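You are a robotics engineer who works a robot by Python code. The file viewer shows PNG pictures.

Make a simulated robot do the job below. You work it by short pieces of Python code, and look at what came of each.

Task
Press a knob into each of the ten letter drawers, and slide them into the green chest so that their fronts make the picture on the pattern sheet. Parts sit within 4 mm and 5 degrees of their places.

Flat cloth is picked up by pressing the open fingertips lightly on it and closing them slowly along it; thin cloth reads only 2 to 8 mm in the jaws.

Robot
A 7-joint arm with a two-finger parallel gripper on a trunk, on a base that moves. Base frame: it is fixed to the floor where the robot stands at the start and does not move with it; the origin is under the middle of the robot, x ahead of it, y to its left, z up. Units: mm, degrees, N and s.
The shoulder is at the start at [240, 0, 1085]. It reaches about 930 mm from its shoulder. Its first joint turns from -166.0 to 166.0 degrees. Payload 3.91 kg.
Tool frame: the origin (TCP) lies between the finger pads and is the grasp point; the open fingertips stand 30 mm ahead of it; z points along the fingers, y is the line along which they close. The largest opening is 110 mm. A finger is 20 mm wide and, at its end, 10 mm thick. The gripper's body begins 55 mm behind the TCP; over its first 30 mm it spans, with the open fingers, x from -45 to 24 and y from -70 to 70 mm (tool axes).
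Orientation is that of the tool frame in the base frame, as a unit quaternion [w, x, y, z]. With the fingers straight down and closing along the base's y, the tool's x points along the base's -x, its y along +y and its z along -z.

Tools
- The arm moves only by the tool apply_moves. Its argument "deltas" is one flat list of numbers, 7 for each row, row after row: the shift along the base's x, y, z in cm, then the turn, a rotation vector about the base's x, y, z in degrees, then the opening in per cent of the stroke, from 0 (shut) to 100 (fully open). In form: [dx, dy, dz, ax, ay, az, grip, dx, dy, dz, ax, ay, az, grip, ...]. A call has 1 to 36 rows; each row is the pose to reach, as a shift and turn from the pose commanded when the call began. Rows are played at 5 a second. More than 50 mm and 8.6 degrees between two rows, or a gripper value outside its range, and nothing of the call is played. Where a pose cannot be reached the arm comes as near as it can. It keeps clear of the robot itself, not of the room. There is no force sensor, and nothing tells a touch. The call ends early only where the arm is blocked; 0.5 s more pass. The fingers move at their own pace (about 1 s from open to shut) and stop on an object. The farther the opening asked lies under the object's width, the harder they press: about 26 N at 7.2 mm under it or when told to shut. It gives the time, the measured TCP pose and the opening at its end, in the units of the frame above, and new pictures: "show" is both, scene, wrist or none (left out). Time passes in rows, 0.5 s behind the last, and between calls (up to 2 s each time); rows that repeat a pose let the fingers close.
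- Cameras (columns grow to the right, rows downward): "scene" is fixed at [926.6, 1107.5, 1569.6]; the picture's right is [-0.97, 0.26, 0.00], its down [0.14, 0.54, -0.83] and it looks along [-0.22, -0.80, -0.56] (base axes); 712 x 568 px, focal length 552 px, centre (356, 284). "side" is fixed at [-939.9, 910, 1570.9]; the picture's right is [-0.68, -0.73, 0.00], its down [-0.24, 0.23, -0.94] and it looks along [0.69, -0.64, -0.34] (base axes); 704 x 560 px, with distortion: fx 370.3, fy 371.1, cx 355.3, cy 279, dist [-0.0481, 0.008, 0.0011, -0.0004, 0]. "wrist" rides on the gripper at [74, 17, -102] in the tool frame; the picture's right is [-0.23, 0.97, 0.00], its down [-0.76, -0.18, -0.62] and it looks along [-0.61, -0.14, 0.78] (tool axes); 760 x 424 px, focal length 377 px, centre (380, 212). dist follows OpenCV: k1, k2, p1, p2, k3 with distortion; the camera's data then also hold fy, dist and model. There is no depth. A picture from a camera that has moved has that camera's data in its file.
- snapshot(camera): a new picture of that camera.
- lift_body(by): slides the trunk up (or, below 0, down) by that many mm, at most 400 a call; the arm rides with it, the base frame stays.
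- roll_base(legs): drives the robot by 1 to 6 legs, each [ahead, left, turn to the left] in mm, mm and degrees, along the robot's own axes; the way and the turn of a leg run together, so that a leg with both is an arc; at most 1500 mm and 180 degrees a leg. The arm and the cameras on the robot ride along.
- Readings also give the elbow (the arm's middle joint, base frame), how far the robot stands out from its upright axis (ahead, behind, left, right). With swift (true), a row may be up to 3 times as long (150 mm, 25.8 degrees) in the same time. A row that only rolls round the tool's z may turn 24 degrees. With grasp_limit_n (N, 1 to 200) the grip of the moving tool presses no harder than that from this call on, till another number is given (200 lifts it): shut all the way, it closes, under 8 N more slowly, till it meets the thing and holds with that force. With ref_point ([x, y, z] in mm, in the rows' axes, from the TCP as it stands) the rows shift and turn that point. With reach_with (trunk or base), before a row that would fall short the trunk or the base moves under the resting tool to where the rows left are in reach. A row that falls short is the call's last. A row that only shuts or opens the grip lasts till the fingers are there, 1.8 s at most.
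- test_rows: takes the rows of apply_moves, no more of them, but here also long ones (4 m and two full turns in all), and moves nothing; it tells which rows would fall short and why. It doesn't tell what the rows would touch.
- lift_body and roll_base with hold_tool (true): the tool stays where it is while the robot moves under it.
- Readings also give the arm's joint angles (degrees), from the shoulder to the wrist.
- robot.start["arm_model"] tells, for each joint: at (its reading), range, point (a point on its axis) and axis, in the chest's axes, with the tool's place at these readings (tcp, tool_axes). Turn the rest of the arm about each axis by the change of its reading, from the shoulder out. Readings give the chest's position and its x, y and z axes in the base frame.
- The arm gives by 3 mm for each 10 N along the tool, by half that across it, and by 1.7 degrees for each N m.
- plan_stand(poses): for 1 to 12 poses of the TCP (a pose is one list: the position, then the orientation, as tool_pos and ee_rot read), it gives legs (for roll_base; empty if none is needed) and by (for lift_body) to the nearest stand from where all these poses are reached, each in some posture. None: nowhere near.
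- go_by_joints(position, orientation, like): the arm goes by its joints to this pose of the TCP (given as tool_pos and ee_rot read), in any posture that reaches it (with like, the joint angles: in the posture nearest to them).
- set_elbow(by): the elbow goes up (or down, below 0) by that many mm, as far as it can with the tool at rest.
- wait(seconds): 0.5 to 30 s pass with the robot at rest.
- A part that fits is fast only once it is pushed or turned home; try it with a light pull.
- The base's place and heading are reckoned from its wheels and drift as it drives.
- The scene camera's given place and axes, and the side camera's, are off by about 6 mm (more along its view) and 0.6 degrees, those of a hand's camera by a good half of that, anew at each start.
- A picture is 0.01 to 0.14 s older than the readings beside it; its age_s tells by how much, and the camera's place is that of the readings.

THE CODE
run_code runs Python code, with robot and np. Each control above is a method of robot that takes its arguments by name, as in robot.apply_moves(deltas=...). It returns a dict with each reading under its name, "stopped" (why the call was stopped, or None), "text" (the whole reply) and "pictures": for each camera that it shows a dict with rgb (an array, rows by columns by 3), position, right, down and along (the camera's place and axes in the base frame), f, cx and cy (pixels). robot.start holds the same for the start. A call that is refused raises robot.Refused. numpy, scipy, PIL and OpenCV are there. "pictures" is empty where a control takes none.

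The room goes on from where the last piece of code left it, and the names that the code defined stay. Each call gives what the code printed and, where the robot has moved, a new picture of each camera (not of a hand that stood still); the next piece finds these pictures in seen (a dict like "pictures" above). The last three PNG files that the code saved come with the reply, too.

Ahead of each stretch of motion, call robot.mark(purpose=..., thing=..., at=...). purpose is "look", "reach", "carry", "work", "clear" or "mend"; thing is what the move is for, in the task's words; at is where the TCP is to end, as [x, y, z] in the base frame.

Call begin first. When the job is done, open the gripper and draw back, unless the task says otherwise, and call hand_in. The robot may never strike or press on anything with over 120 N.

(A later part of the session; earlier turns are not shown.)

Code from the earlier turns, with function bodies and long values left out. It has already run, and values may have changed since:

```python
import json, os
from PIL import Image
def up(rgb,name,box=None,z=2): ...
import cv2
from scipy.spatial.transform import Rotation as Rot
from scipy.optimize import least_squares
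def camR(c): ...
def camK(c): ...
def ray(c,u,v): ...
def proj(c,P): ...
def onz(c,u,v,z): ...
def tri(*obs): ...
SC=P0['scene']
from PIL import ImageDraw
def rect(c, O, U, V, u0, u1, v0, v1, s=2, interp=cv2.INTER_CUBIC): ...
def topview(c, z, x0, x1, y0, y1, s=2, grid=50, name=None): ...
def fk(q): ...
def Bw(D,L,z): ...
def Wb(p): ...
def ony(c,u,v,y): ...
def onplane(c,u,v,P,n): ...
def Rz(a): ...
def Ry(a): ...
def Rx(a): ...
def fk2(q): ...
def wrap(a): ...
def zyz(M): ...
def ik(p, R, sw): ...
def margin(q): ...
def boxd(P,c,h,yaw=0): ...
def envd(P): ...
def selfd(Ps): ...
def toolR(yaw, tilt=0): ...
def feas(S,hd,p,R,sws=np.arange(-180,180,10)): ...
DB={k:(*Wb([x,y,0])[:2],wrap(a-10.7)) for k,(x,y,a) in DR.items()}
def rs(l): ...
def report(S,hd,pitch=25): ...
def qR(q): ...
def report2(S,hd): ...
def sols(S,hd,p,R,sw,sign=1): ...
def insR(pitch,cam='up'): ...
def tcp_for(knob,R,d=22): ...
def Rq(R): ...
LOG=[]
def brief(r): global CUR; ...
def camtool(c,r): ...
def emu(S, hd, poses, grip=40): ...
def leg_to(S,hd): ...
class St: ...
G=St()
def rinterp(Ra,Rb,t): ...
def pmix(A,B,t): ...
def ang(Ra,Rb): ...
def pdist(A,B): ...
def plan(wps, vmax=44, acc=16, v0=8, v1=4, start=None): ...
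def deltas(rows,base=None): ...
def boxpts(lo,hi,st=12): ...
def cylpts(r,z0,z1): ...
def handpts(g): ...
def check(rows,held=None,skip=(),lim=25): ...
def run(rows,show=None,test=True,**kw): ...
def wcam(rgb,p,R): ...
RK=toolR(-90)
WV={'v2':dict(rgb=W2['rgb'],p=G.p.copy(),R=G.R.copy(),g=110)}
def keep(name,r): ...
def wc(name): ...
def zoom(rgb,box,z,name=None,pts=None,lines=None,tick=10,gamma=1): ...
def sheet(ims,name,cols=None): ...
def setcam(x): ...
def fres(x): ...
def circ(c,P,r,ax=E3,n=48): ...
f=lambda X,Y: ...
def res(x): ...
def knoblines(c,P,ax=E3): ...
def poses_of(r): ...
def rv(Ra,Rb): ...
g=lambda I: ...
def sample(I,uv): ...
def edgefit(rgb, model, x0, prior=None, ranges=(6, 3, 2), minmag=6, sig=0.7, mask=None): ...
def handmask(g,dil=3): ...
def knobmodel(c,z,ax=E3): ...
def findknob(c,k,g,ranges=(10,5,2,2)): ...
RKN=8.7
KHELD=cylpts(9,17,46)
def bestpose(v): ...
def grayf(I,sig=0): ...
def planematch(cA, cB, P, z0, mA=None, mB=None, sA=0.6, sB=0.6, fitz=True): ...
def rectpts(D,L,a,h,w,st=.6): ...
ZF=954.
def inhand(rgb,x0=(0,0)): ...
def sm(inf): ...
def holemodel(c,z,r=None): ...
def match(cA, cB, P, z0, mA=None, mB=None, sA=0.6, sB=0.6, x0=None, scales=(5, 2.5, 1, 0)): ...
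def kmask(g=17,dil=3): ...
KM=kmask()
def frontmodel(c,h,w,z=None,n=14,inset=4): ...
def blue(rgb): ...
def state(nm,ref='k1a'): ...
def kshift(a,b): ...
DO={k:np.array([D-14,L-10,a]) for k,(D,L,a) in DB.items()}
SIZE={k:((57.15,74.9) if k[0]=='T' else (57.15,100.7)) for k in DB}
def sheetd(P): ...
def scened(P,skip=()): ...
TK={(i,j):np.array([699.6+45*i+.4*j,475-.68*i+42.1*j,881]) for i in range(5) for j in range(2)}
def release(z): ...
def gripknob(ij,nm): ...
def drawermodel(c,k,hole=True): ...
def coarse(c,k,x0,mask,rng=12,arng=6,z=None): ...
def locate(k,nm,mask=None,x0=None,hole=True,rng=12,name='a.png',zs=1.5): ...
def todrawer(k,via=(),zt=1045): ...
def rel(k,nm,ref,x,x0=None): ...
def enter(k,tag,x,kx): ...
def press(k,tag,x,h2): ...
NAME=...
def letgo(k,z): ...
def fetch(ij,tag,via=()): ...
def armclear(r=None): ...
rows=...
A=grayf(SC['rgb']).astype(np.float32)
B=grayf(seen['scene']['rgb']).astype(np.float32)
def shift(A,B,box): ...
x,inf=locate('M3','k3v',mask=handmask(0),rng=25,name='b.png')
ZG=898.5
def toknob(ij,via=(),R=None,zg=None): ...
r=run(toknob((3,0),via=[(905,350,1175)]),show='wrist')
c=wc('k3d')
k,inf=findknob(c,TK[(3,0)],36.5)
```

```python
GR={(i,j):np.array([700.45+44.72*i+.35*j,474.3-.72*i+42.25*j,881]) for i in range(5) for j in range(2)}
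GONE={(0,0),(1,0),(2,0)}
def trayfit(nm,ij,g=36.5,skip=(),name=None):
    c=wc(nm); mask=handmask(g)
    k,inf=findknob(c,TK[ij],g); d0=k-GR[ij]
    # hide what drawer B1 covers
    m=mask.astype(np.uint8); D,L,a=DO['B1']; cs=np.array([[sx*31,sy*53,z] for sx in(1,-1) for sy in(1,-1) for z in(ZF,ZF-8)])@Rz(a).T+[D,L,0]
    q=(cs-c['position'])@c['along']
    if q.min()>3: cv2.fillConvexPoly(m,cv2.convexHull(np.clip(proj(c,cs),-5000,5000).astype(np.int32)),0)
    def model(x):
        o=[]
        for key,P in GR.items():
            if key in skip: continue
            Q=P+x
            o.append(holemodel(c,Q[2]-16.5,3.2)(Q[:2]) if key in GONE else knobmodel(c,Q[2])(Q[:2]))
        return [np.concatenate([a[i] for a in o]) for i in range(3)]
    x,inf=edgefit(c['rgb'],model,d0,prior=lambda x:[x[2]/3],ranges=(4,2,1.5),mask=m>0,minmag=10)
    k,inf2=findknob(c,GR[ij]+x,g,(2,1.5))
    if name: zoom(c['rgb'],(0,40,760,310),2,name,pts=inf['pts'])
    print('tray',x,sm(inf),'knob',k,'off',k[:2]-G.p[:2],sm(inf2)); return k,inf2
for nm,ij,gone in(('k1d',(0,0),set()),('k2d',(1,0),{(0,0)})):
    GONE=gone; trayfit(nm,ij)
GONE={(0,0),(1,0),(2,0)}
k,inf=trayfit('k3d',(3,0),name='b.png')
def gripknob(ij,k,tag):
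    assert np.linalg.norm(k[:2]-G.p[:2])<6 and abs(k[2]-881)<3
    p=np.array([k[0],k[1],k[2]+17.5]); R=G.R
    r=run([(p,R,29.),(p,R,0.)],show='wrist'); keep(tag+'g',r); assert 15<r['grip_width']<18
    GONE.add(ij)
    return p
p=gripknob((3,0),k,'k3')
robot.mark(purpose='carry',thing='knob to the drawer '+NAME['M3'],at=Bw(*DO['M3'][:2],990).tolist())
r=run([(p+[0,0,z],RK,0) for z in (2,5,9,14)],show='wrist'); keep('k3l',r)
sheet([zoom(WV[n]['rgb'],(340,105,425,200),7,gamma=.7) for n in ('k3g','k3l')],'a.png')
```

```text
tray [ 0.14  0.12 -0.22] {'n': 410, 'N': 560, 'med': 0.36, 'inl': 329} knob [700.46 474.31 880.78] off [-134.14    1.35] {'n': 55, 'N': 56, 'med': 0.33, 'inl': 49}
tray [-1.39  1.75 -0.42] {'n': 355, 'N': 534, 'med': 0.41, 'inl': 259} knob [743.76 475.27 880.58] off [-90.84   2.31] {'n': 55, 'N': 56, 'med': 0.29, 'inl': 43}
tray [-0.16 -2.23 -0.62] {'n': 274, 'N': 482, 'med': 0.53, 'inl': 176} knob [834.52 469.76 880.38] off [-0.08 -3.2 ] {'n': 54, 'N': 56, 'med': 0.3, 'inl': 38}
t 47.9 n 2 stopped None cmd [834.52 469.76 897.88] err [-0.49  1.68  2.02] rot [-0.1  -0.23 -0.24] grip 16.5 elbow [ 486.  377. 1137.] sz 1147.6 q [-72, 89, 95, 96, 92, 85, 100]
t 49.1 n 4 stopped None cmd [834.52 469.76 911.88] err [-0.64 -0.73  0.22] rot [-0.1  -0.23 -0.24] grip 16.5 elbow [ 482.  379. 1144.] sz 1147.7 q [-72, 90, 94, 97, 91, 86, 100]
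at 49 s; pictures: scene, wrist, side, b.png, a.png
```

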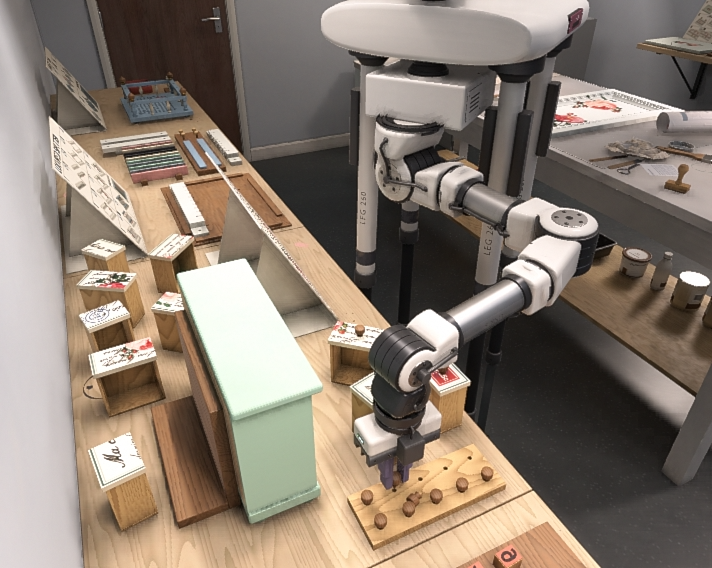

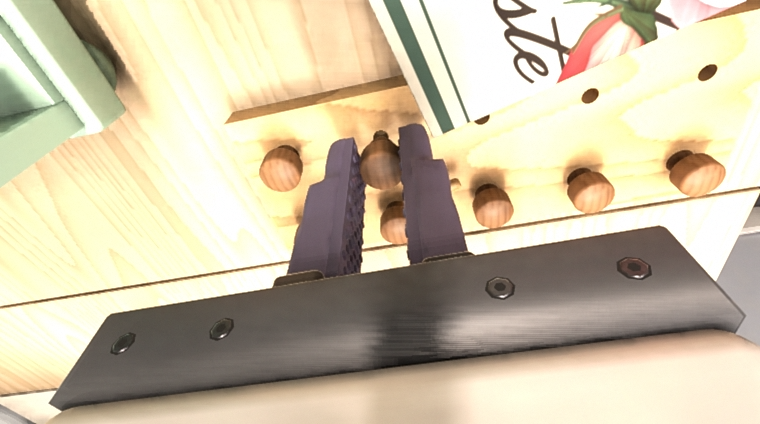

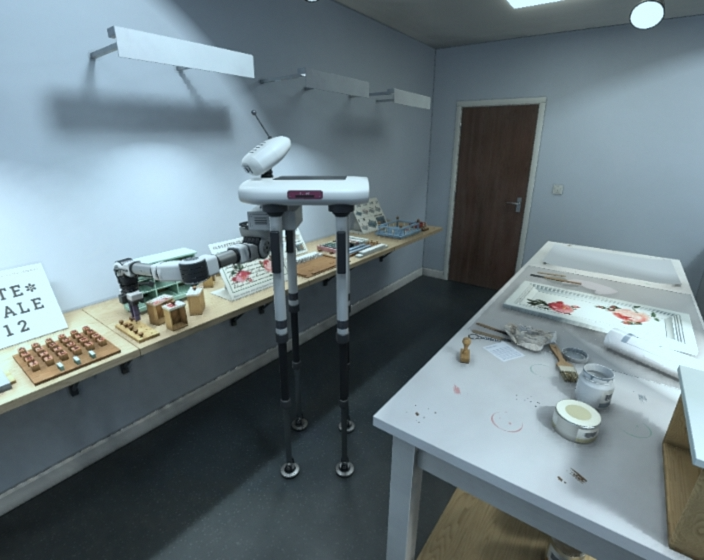

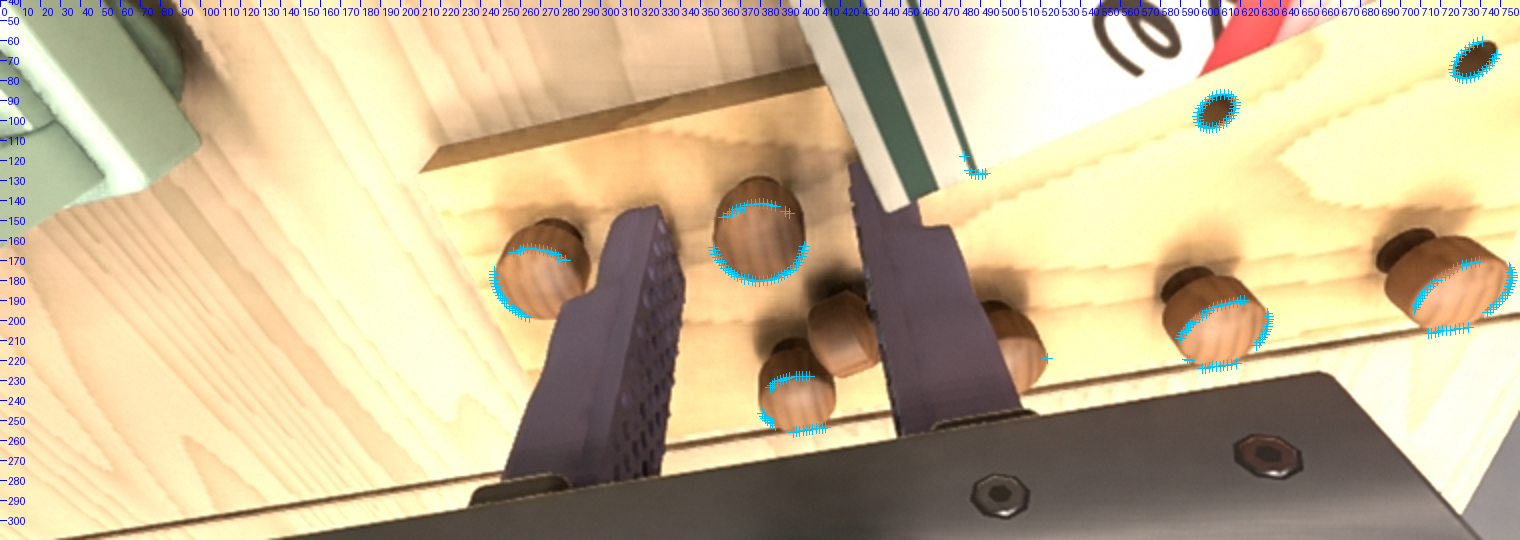

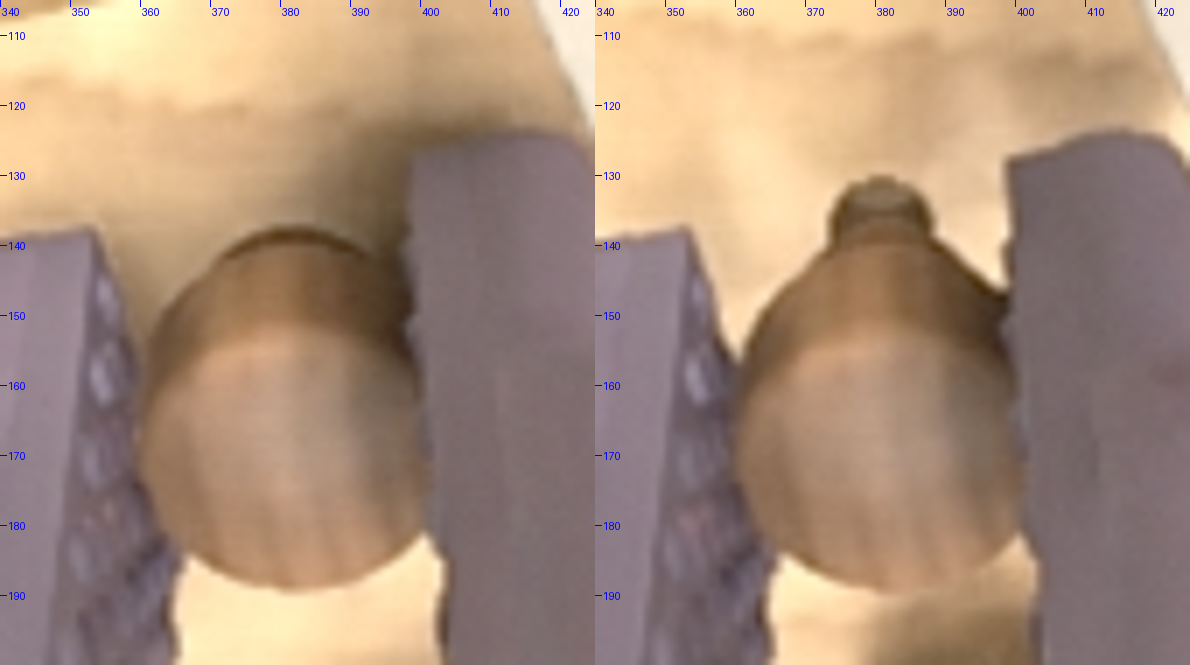

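```python
def inhand(rgb,x0=(0,0),zk=None):
    zk=ZK if zk is None else zk
    c=wcam(rgb,np.zeros(3),np.eye(3)); ax=np.array([0,0,-1.])
    def m(x):
        P=np.array([x[0],0,zk]); v=c['position']-P; v-=ax*(v@ax); v/=np.linalg.norm(v); w=np.cross(ax,v)
        def arc(a,dz,r): a=np.radians(a)[:,None]; return P-dz*ax+r*(v*np.cos(a)+w*np.sin(a))
        A=np.arange(140,221,4.)
        return proj(c,arc(A,0,RKN)),proj(c,arc(A+1,0,RKN)),np.zeros(len(A))
    x,inf=edgefit(rgb,m,[x0[0]],ranges=(3,2,1.5)); return np.array([x[0],0]),inf
def heldz(tag,ij):
    c=wc(tag+'g'); 
    m=KM.astype(np.uint8); D,L,a=DO['B1']; cs=np.array([[sx*31,sy*53,z] for sx in(1,-1) for sy in(1,-1) for z in(ZF,ZF-8)])@Rz(a).T+[D,L,0]
    if ((cs-c['position'])@c['along']).min()>3: cv2.fillConvexPoly(m,cv2.convexHull(np.clip(proj(c,cs),-5000,5000).astype(np.int32)),0)
    def model(x):
        o=[]
        for key,P in GR.items():
            if key==ij: continue
            Q=P+x; o.append(holemodel(c,Q[2]-16.5,3.2)(Q[:2]) if key in GONE else knobmodel(c,Q[2])(Q[:2]))
        return [np.concatenate([a[i] for a in o]) for i in range(3)]
    x,inf=edgefit(c['rgb'],model,WV[tag+'g']['p']-[0,0,17.5]-GR[ij],prior=lambda x:[x[2]/3],ranges=(4,2,1.5),mask=m>0,minmag=10)
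    return WV[tag+'g']['p'][2]-(881+x[2]+.22),x,sm(inf)
GONE={(0,0)}; print(heldz('k1g',(0,0)), inhand(WV['k1g']['rgb'],zk=19)[0],inhand(WV['k1a']['rgb'],zk=19)[0])
GONE={(0,0),(1,0),(2,0),(3,0)}
ZK,x_,s_=heldz('k3',(3,0)) if False else heldz('k3',(3,0))
print(ZK,x_,s_,inhand(WV['k3g']['rgb'])[0],inhand(WV['k3l']['rgb'])[0])
```

```text
Traceback (most recent call last):
  File "code40", line 23, in <module>
    GONE={(0,0)}; print(heldz('k1g',(0,0)), inhand(WV['k1g']['rgb'],zk=19)[0],inhand(WV['k1a']['rgb'],zk=19)[0])
                        ~~~~~^^^^^^^^^^^^^
  File "code40", line 12, in heldz
    c=wc(tag+'g');
  File "code15", line 10, in wc
    def wc(name): v=WV[name]; return wcam(v['rgb'],v['p'],v['R'])
                    ~~^^^^^^
KeyError: 'k1gg'
at 49 s; pictures: none, as the robot has not moved
```

```python
GONE={(0,0)}; print(heldz('k1',(0,0)), inhand(WV['k1g']['rgb'],zk=19)[0],inhand(WV['k1a']['rgb'],zk=19)[0])
GONE={(0,0),(1,0),(2,0),(3,0)}
ZK,x_,s_=heldz('k3',(3,0))
print(ZK,x_,s_,inhand(WV['k3g']['rgb'])[0],inhand(WV['k3l']['rgb'])[0])
```

```text
(np.float64(19.229104206656757), array([ 0.33,  0.29, -0.45]), {'n': 361, 'N': 504, 'med': 0.38, 'inl': 286}) [-0.03  0.  ] [0.02 0.  ]
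17.570345779863715 [-0.34 -1.73 -0.92] {'n': 238, 'N': 426, 'med': 0.45, 'inl': 168} [-0.69  0.  ] [-0.59  0.  ]
at 49 s; pictures: none, as the robot has not moved
```

```python
ZK=17.5; SEAT=35.2+ZK-19
def fardrawer(k,via,zend=1010,R=None,ztop=1165):
    D,L,a=DO[k]; R=RK if R is None else R
    w=[((G.p[0],G.p[1],1110),G.R,0,110)]+[(v,rinterp(G.R,R,.4),0,120) for v in via]+[((D,L,ztop),R,0,90),((D,L,zend),R,0)]
    rows=plan(w,v0=12,acc=13); print('clear',check(rows,KHELD,skip=('tray','table'))); return rows
r=run(fardrawer('M3',[(915,350,1175)]),show='wrist'); keep('k3a',r); print(armclear())
assert r['grip_width']>15
x,inf=locate('M3','k3a'); kx=inhand(WV['k3a']['rgb'],(-.6,0))[0]; print(kx)
```

```text
clear {'B1': (25, 0), 'M3': (10, 22)}
t 54.0 n 23 stopped None cmd [1147.6    91.15 1010.  ] err [-2.31  0.8   0.7 ] rot [ 0.15 -0.18 -0.15] grip 16.5 elbow [ 821.  253. 1224.] sz 1147.6 q [-12, 102, 95, 80, 77, 87, 58]
({'upper': ('chest', 127), 'elbow': ('chest', 100), 'fore': ('wall', 56)}, 'swivel', -78, 'dist', 598, array([ 555.,   21., 1148.]))
M3 front [1150.21   91.08   91.76  953.67] {'n': 81, 'N': 114, 'med': 0.15, 'inl': 71}
[-0.54  0.  ]
at 54 s; pictures: scene, wrist, side, a.png
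```

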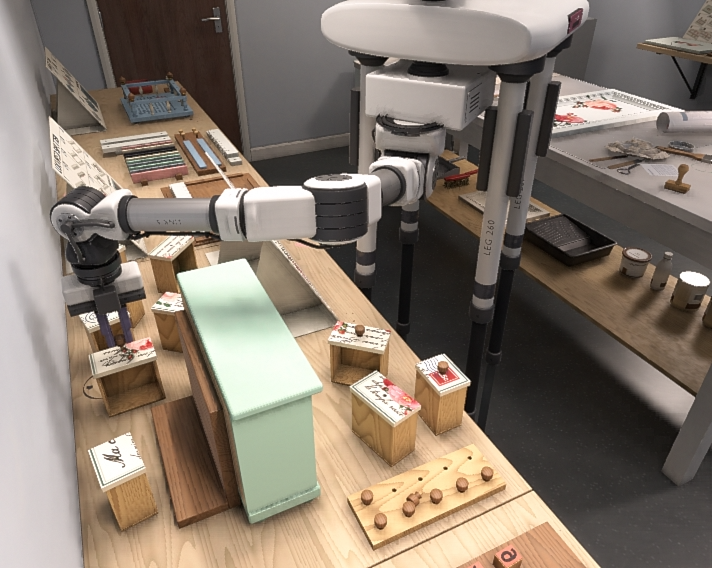

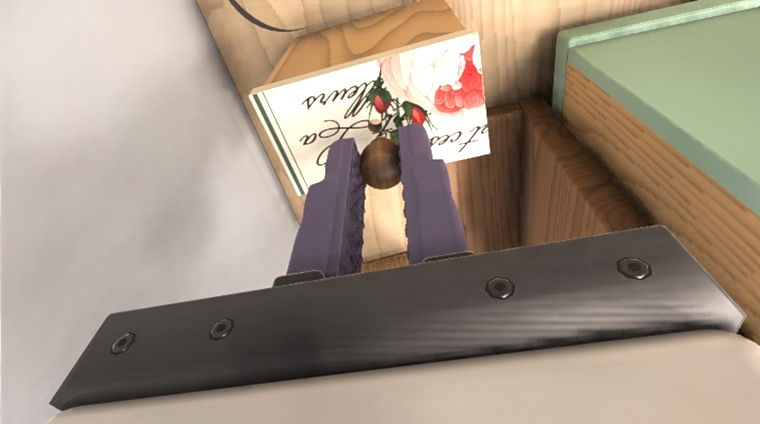

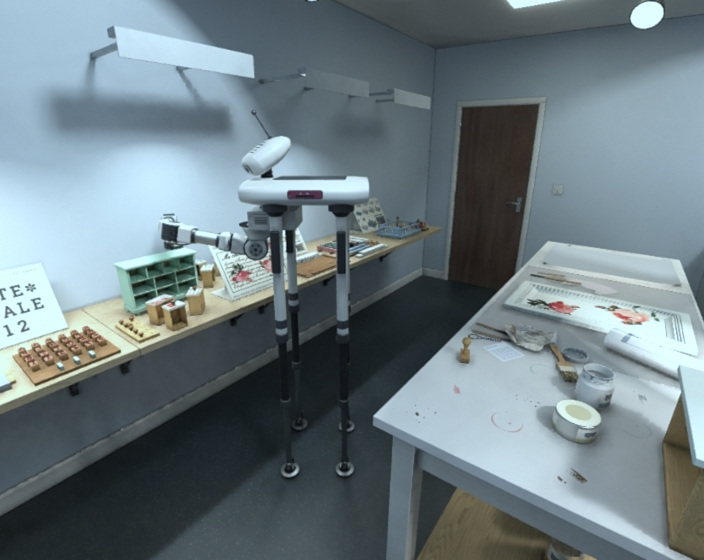

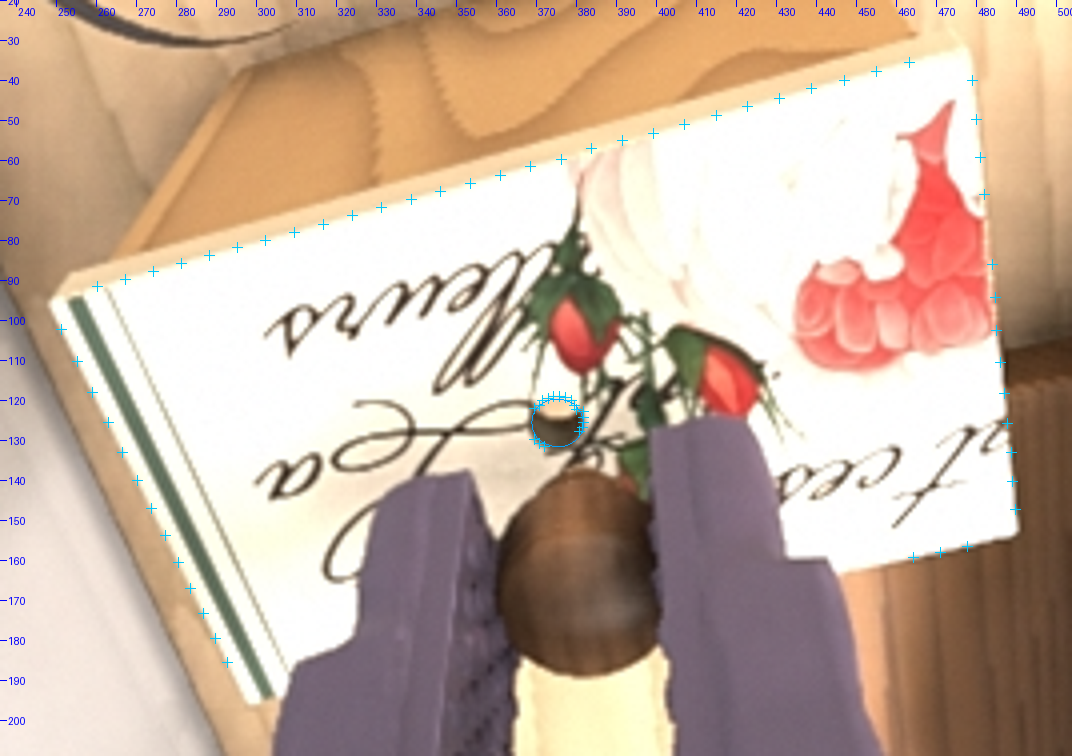

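```python
m=handmask(17).astype(np.uint8); cv2.ellipse(m,(381,162),(27,33),0,0,360,0,-1); KM=m>0
h2,gap=enter('M3','k3',x,kx)
if gap<3.3: z=press('M3','k3',x,h2)
```

```text
t 54.7 n 3 stopped None cmd [1150.21   90.54  998.37] err [-2.21  0.7   2.13] rot [ 0.06 -0.25 -0.15] grip 16.5 elbow [ 822.  252. 1218.] sz 1147.6 q [-11, 102, 96, 79, 78, 87, 58]
 over hole: off [-1.11  0.22] gap 11.68969904794885 match [-1.11  0.22 -0.69 -0.02] 0.31
t 55.9 n 4 stopped None cmd [1149.1    90.76  988.68] err [-1.34 -0.79  0.32] rot [ 0.15 -0.18 -0.15] grip 16.5 elbow [ 824.  256. 1213.] sz 1147.6 q [-11, 101, 96, 80, 78, 86, 58]
 entered: off [0.1 0.9] gap 0.9555267195319601 match [-1.01  1.12  0.35 -0.18] 0.34 knob [-0.71  0.  ]
t 56.7 n 3 stopped None cmd [1149.1    90.76  982.22] err [-1.25 -0.3   6.78] rot [ 0.04 -0.41 -0.08] grip 16.5 elbow [ 825.  255. 1212.] sz 1149.2 q [-11, 101, 96, 79, 78, 86, 58]
 pressed: gap 1.0433899162411961 overtravel 6.5433899162411535 match [-1.39  0.8  -6.19 -0.26] 0.36
at 57 s; pictures: scene, wrist, side, b.png
```

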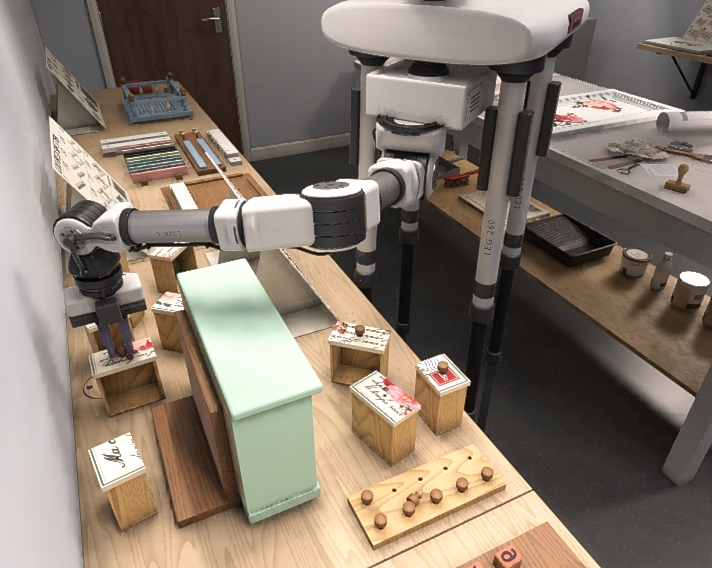

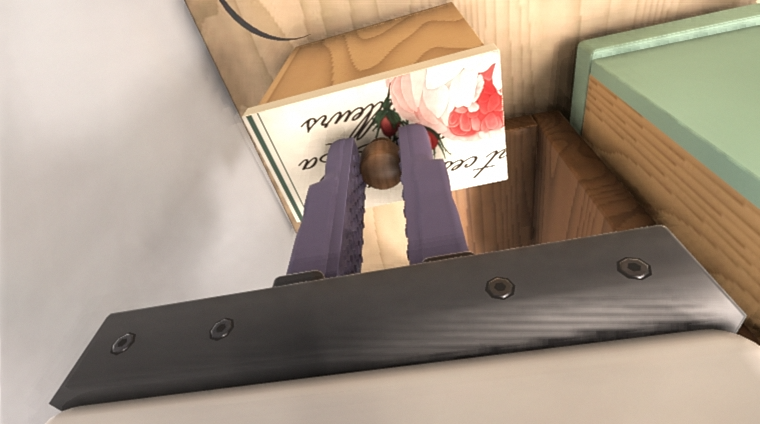

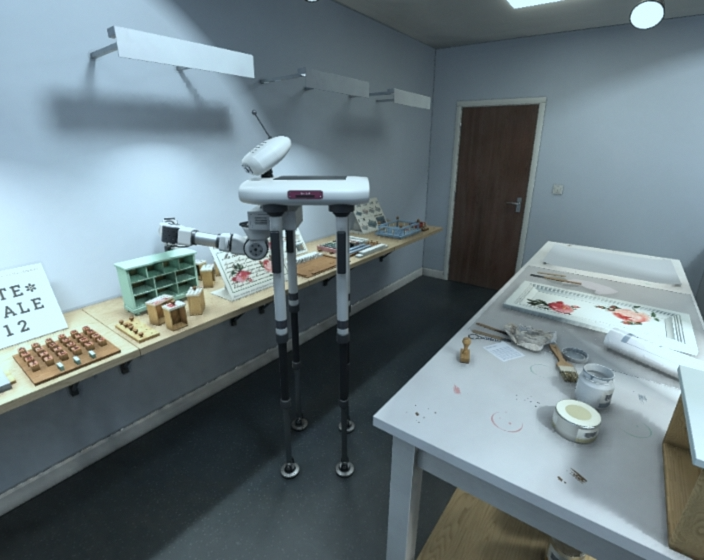

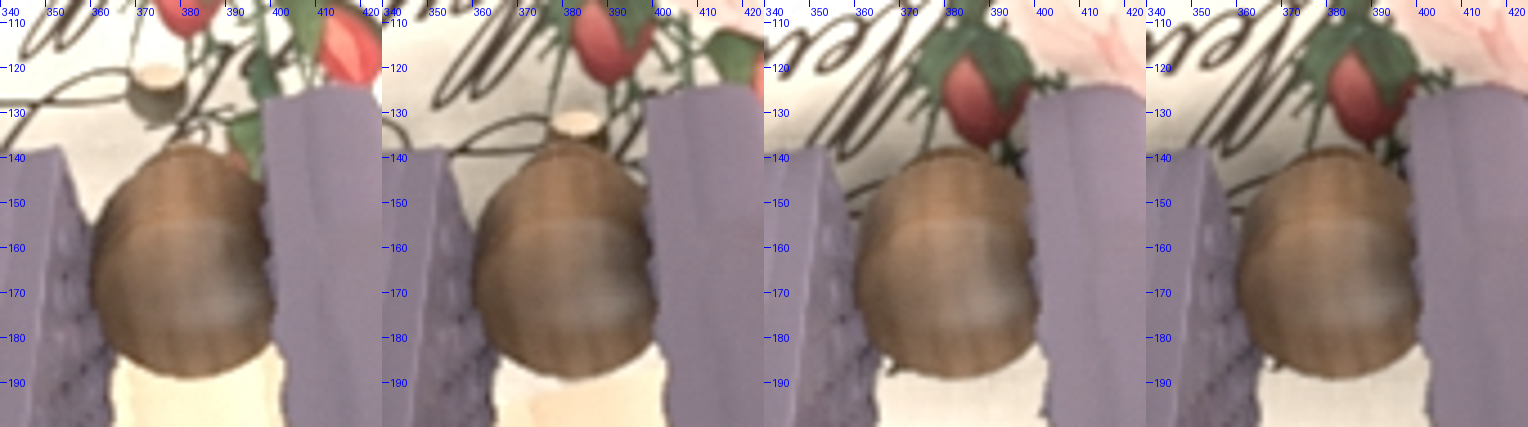

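```python
def pull(k,tag,x,z):
    q=G.p.copy(); g0=G.p[2]-rel(k,tag+'p',tag+'a',x,x0=[0,0,-5,0])[0][2]-SEAT; z=z+g0
    r=run([(np.array([q[0],q[1],z+dz]),G.R,0) for dz in (-1,2,3.5)],show='wrist'); keep(tag+'q',r)
    h,d,e=rel(k,tag+'q',tag+'a',x,x0=[0,0,2,0]); print(' pulled: gap',G.p[2]-h[2]-SEAT,'was',g0,d,e); return z
z=pull('M3','k3',x,z)
```

```text
t 57.5 n 3 stopped None cmd [1149.1    90.76  992.27] err [-0.74  1.84  0.43] rot [-0.02 -0.16 -0.15] grip 16.5 elbow [ 823.  251. 1213.] sz 1149.8 q [-11, 101, 96, 79, 78, 86, 58]
 pulled: gap 0.8590211489952679 was 1.0433899162411961 [-1.41  0.68  4.04 -0.04] 0.39
at 58 s; pictures: scene, wrist, side
```

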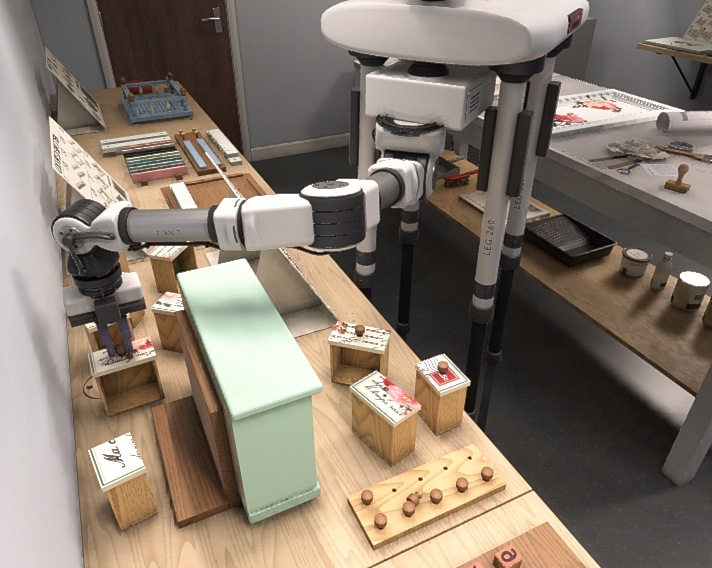

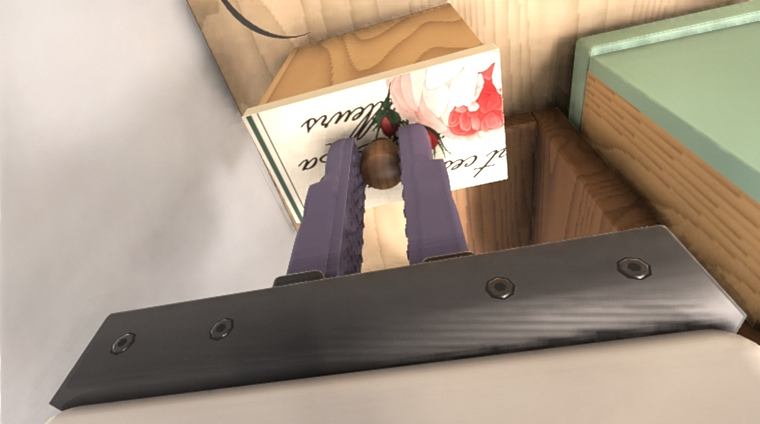

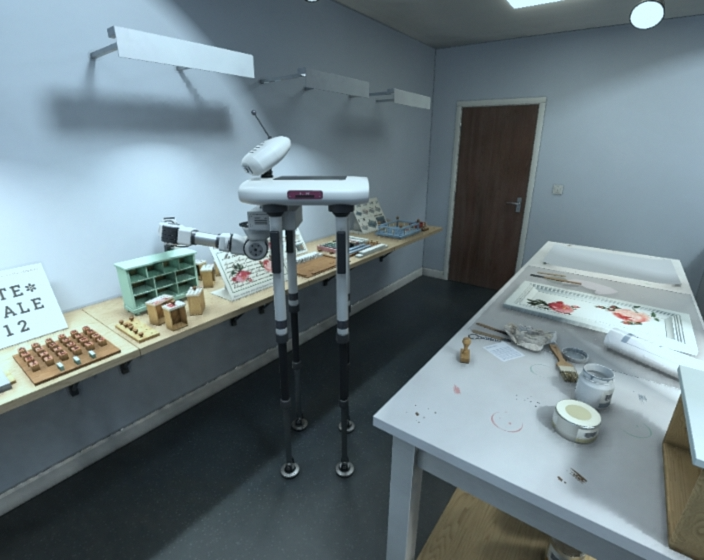

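```python
SCB0=dict(SC,position=Wb(SC['position']),right=Wb(SC['right']),down=Wb(SC['down']),along=Wb(SC['along']))
def scam(x,base=SCB0,rgb=None):
    R=camR(base)@Rot.from_rotvec(np.radians(x[3:6])).as_matrix().T
    return dict(base,position=base['position']+x[:3],right=R[0],down=R[1],along=R[2],rgb=base['rgb'] if rgb is None else rgb)
known={'T4':(692.1,370.2,-180.15),'B1':(797.65,374.15,-165.9),'M2':(766.6,224.5,47.48),'M3':(1149.0,91.3,91.7)}
kpix={(4,0):(216,482),(3,0):(436,388),(2,0):(648,300),(1,0):(849,216),(0,0):(1046,132),(4,1):(325,668),(3,1):(553,572),(2,1):(770,474),(1,1):(978,381),(0,1):(1177,293)}
def r0(x):
    c=scam(x); o=[(proj(c,GR[k]+[-.7,.5,0])-[340+v[0]/8,435+v[1]/8])*2 for k,v in kpix.items()]
    o+=[proj(c,[*v[:2],ZF])-proj(SCB0,[*DB[k][:2],954]) for k,v in known.items()]
    return np.r_[np.ravel(o),(x[:3]-[-13,-10,0])/8,x[3:]/.8]
xs=least_squares(r0,np.r_[-13,-10,0,0,0,0.]).x; print(xs)
def sm_model(x):
    c=scam(x); o=[frontmodel(c,SIZE[k][0]-.3,SIZE[k][1]-.3,ZF)(v) for k,v in known.items()]
    return [np.concatenate([a[i] for a in o]) for i in range(3)]
xs,inf=edgefit(blue(SC['rgb']),sm_model,xs,prior=lambda x:np.r_[r0(x)[:20],r0(x)[-6:]],ranges=(2.5,1.5,1.5),sig=.5); print(xs,sm(inf))
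SCB=scam(xs); pts=[inf['pts']]
for k in DB:
    p0=onz(SCB,*proj(SCB0,[*DB[k][:2],954]),ZF); m=np.ones((568,712),bool)
    if k=='B3': m[:,182:]=False
    x_,inf=edgefit(blue(SC['rgb']),frontmodel(SCB,SIZE[k][0]-.3,SIZE[k][1]-.3,ZF),[p0[0],p0[1],DB[k][2]],ranges=(2.5,1.5,1.5),sig=.5,mask=m); print(k,p0[:2],x_,sm(inf)); pts.append(inf['pts'])
    if k not in known: DO[k]=x_
zoom(SC['rgb'],(70,225,210,390),7,'a.png',pts=np.vstack(pts[1:]))
```

```text
[-7.96 -7.05 -0.5  -0.46 -0.18 -0.65]
[-13.47  -9.67  -0.36  -0.3   -0.42  -0.44] {'n': 312, 'N': 336, 'med': 0.3, 'inl': 273}
T1 [1181.95  313.19] [1183.45  314.66    8.31] {'n': 73, 'N': 84, 'med': 0.19, 'inl': 64}
T2 [1143.8  -314.33] [1142.34 -314.44 -142.09] {'n': 83, 'N': 84, 'med': 0.17, 'inl': 78}
T3 [1165.06  -46.85] [1165.26  -45.66  103.05] {'n': 84, 'N': 84, 'med': 0.32, 'inl': 84}
T4 [692.81 369.29] [ 691.86  370.26 -180.08] {'n': 84, 'N': 84, 'med': 0.27, 'inl': 81}
M1 [1147.49 -173.8 ] [1149.7  -173.83 -123.68] {'n': 70, 'N': 84, 'med': 0.17, 'inl': 64}
M2 [768.36 227.6 ] [765.95 225.97  47.39] {'n': 77, 'N': 84, 'med': 0.26, 'inl': 62}
M3 [1149.95   91.83] [1149.14   91.33   91.5 ] {'n': 84, 'N': 84, 'med': 0.31, 'inl': 77}
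B1 [798.82 376.22] [ 798.07  373.17 -165.77] {'n': 71, 'N': 84, 'med': 0.21, 'inl': 62}
B2 [1002.38 -257.19] [1002.58 -254.68  131.36] {'n': 71, 'N': 84, 'med': 0.43, 'inl': 52}
B3 [1025.13  -15.46] [1028.68  -15.19 -131.47] {'n': 36, 'N': 84, 'med': 0.1, 'inl': 36}
at 58 s; pictures: a.png
```

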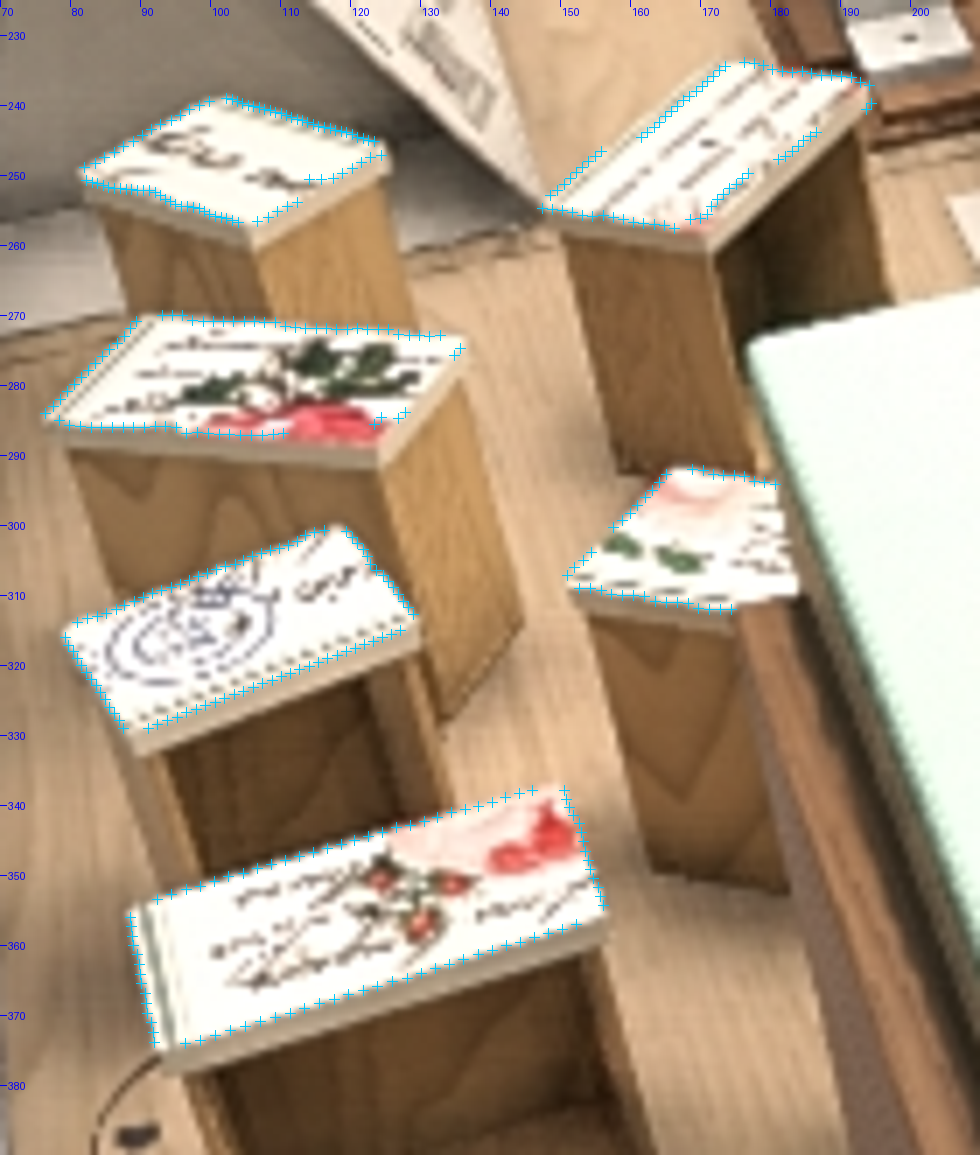

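```python
a2=lambda X,Y:(SCB,40+X/3,200+Y/3)
for nm,XY in dict(frontL=(848,560),backL=(580,655),frontR=(617,176),backR=(412,220)).items(): print(nm,onz(*a2(*XY),1084))
print('foot',onz(*a2(632,968),858),onz(*a2(840,887),858))
print('sheet base',onz(SCB,341,323,849),onz(SCB,295,337,849),onz(SCB,206,253,849),'2nd',onz(SCB,148,254,849),onz(SCB,66,273,849),'wall',onz(SCB,83,560,849),onz(SCB,66,290,849),'edge',onz(SCB,532,490,849),onz(SCB,302,228,849))
zoom(WV['k2a']['rgb'],(0,0,290,424),3,'a.png',tick=20)
zoom(WV['v2']['rgb'],(0,0,200,240),5.5,'b.png')
zoom(WV['k1a']['rgb'],(0,0,160,330),4,'c.png')
```

```text
frontL [ 923.43  438.19 1084.  ]
backL [1037.04  439.29 1084.  ]
frontR [ 918.98   95.27 1084.  ]
backR [1032.92   89.56 1084.  ]
foot [1038.09  423.54  858.  ] [933.31 427.04 858.  ]
sheet base [726.08  53.06 849.  ] [830.49  52.99 849.  ] [ 913.35 -371.89  849.  ] 2nd [1048.48 -435.1   849.  ] [1243.03 -431.8   849.  ] wall [1256.78  369.66  849.  ] [1246.55 -350.79  849.  ] edge [641.93 554.4  849.  ] [ 641.66 -387.08  849.  ]
at 58 s; pictures: a.png, b.png, c.png
```

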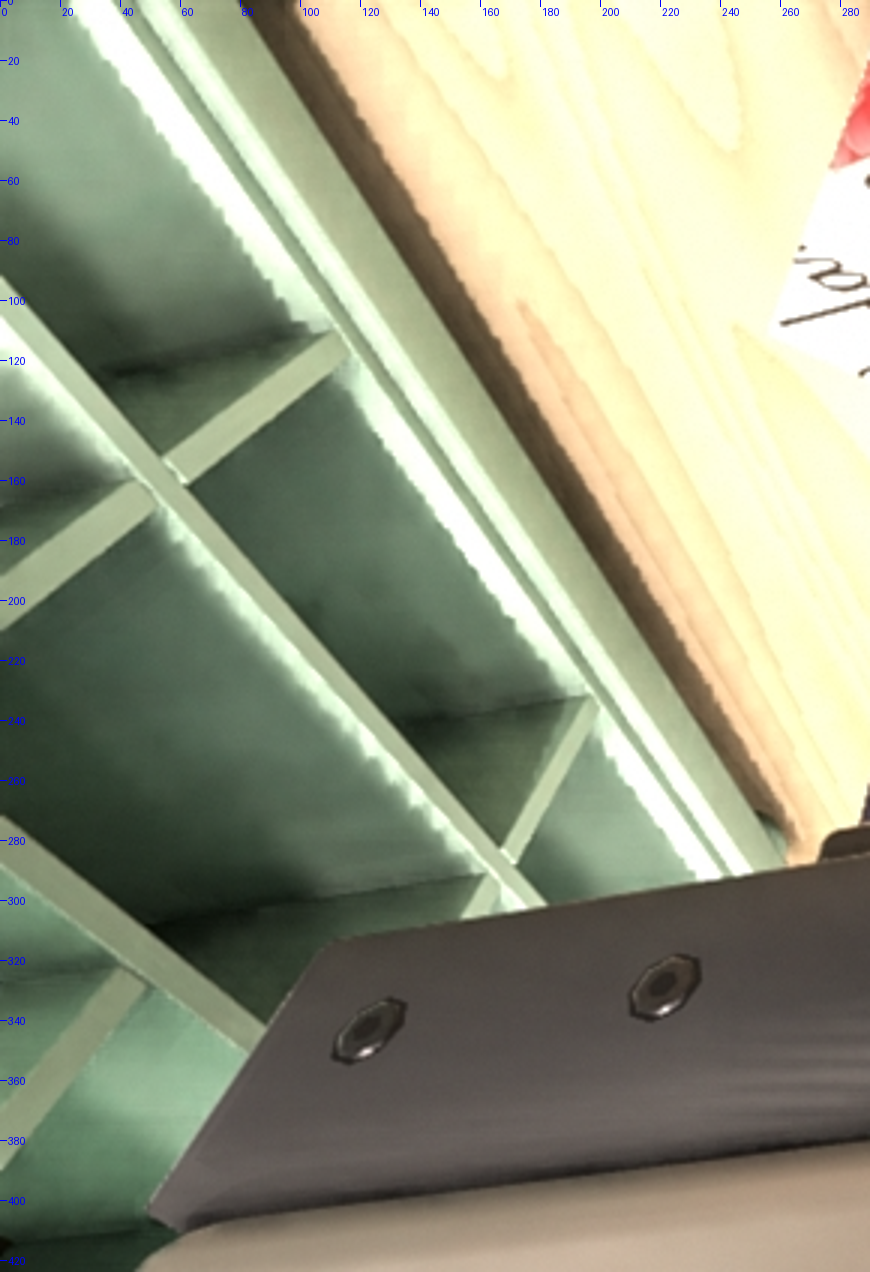

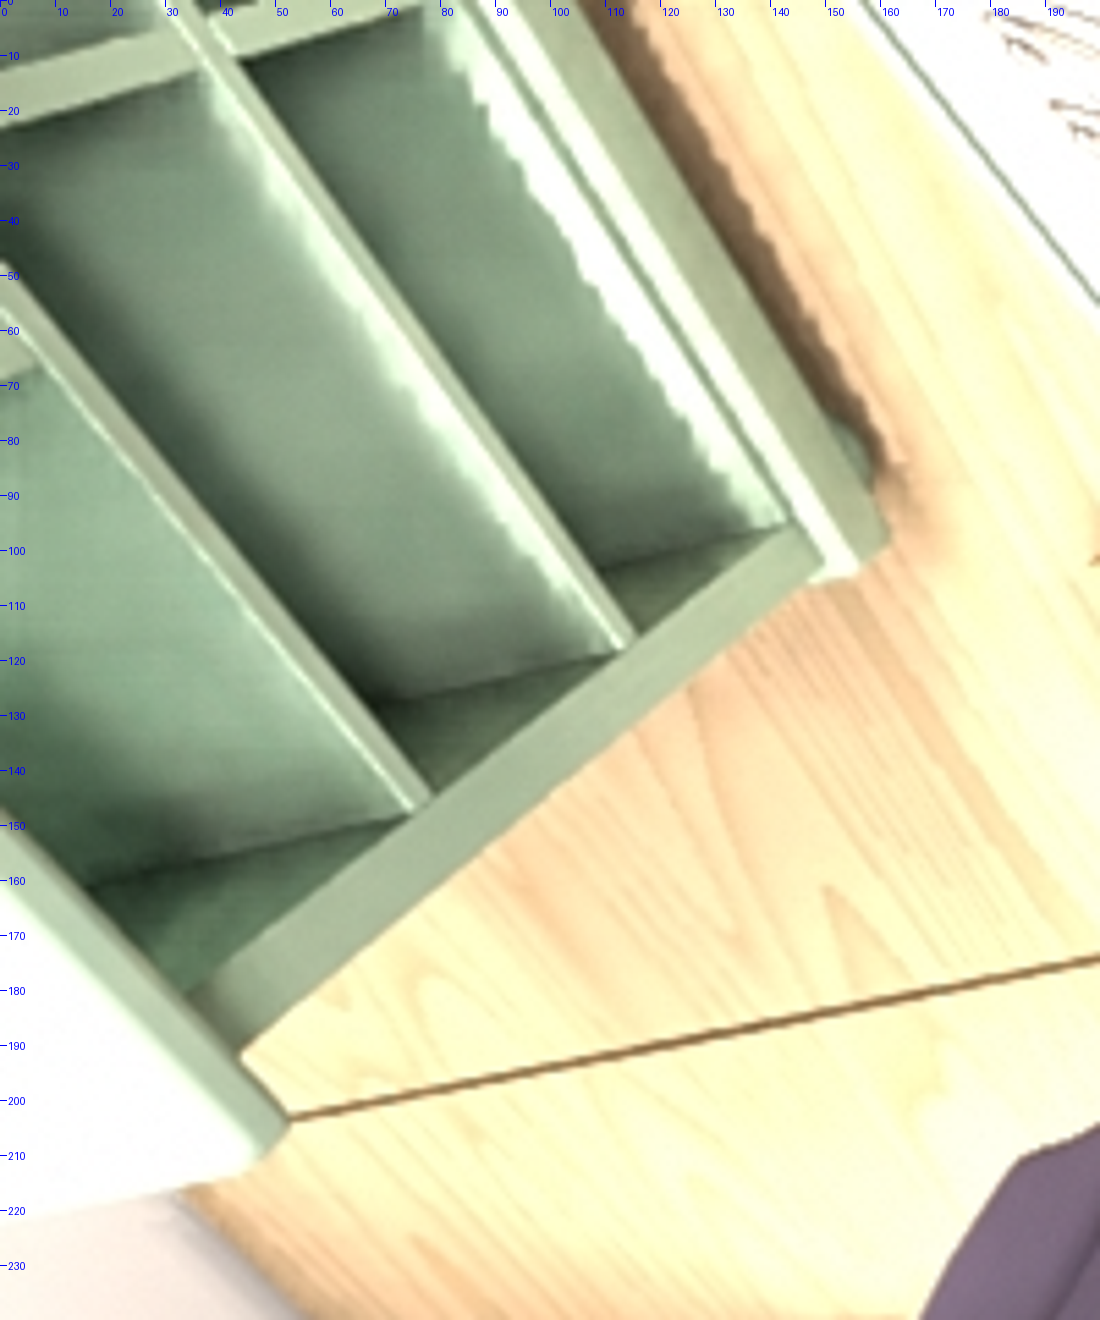

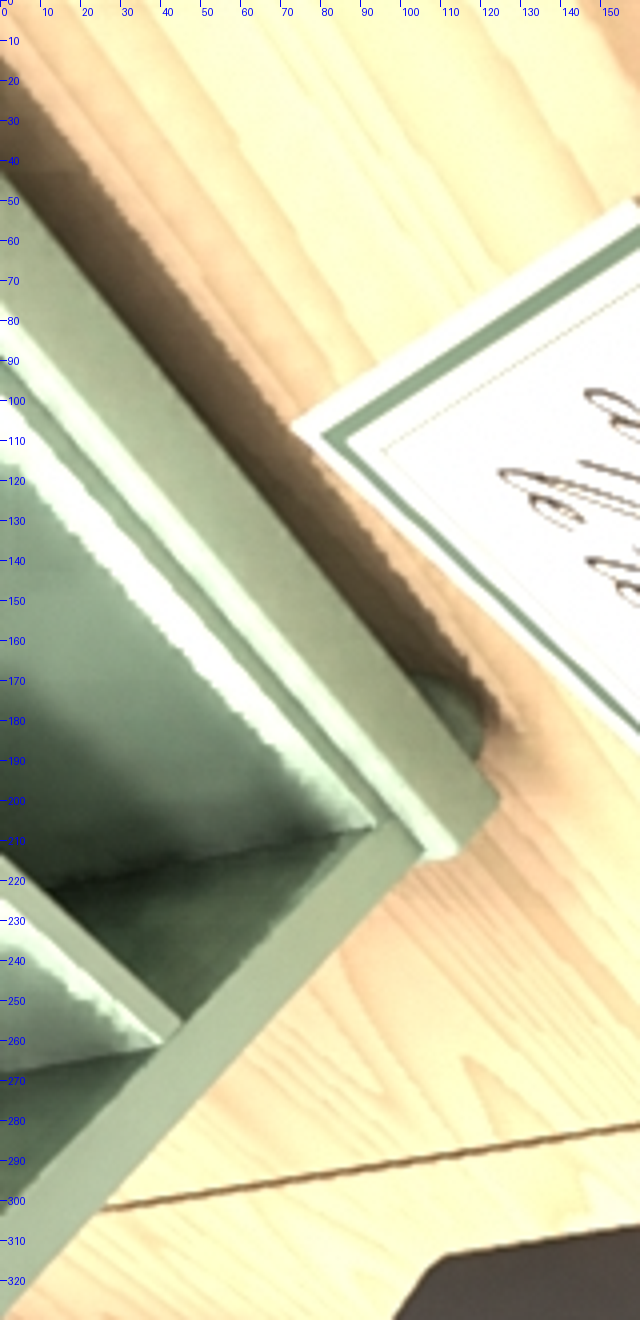

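```python
for u,v in [((143,95.5),(94,206.5)),((113,118.5),(40.5,261.5)),((115.5,115.8),(46.3,255.7)),((162,98.5),(125,199.5))]: print(tri((wc('v2'),*u),(wc('k1a'),*v)))
print(tri((wc('v2'),53,203.5),(SCB,40+846/3,200+575/3)))
def faceview(c,D0,yaw=0,L0=80,L1=450,z0=840,z1=1100,s=3,Lc=265):
    U=Rz(yaw)@[0,-1,0]; O=np.array([D0,Lc,z1])-U*(L1-Lc)
    im=Image.fromarray(rect(c,O,U,[0,0,-1],0,L1-L0,0,z1-z0,s)); d=ImageDraw.Draw(im)
    for L in range(L0+10,L1,20): X=(L1-L)*s; d.line([(X,0),(X,8)],fill=(255,0,0)); d.text((X-8,9),str(L),fill=(255,0,0))
    for z in range(z0+10,z1,10): Y=(z1-z)*s; d.line([(0,Y),(8,Y)],fill=(255,0,0)); d.text((10,Y-5),str(z),fill=(255,0,0))
    return im
sheet([faceview(wc('k2a'),932,-.6),faceview(wc('v2'),932,-.6)],'a.png',1)
```

```text
(array([935.85, 418.86, 893.76]), [0.5, 0.5])
(array([937.54, 419.42, 952.12]), [0.7, 0.7])
(array([937.19, 419.03, 947.08]), [1.0, 1.0])
(array([936.98, 434.15, 864.25]), [0.4, 0.4])
(array([ 924.69,  436.12, 1074.83]), [0.9, 0.9])
at 58 s; pictures: a.png
```

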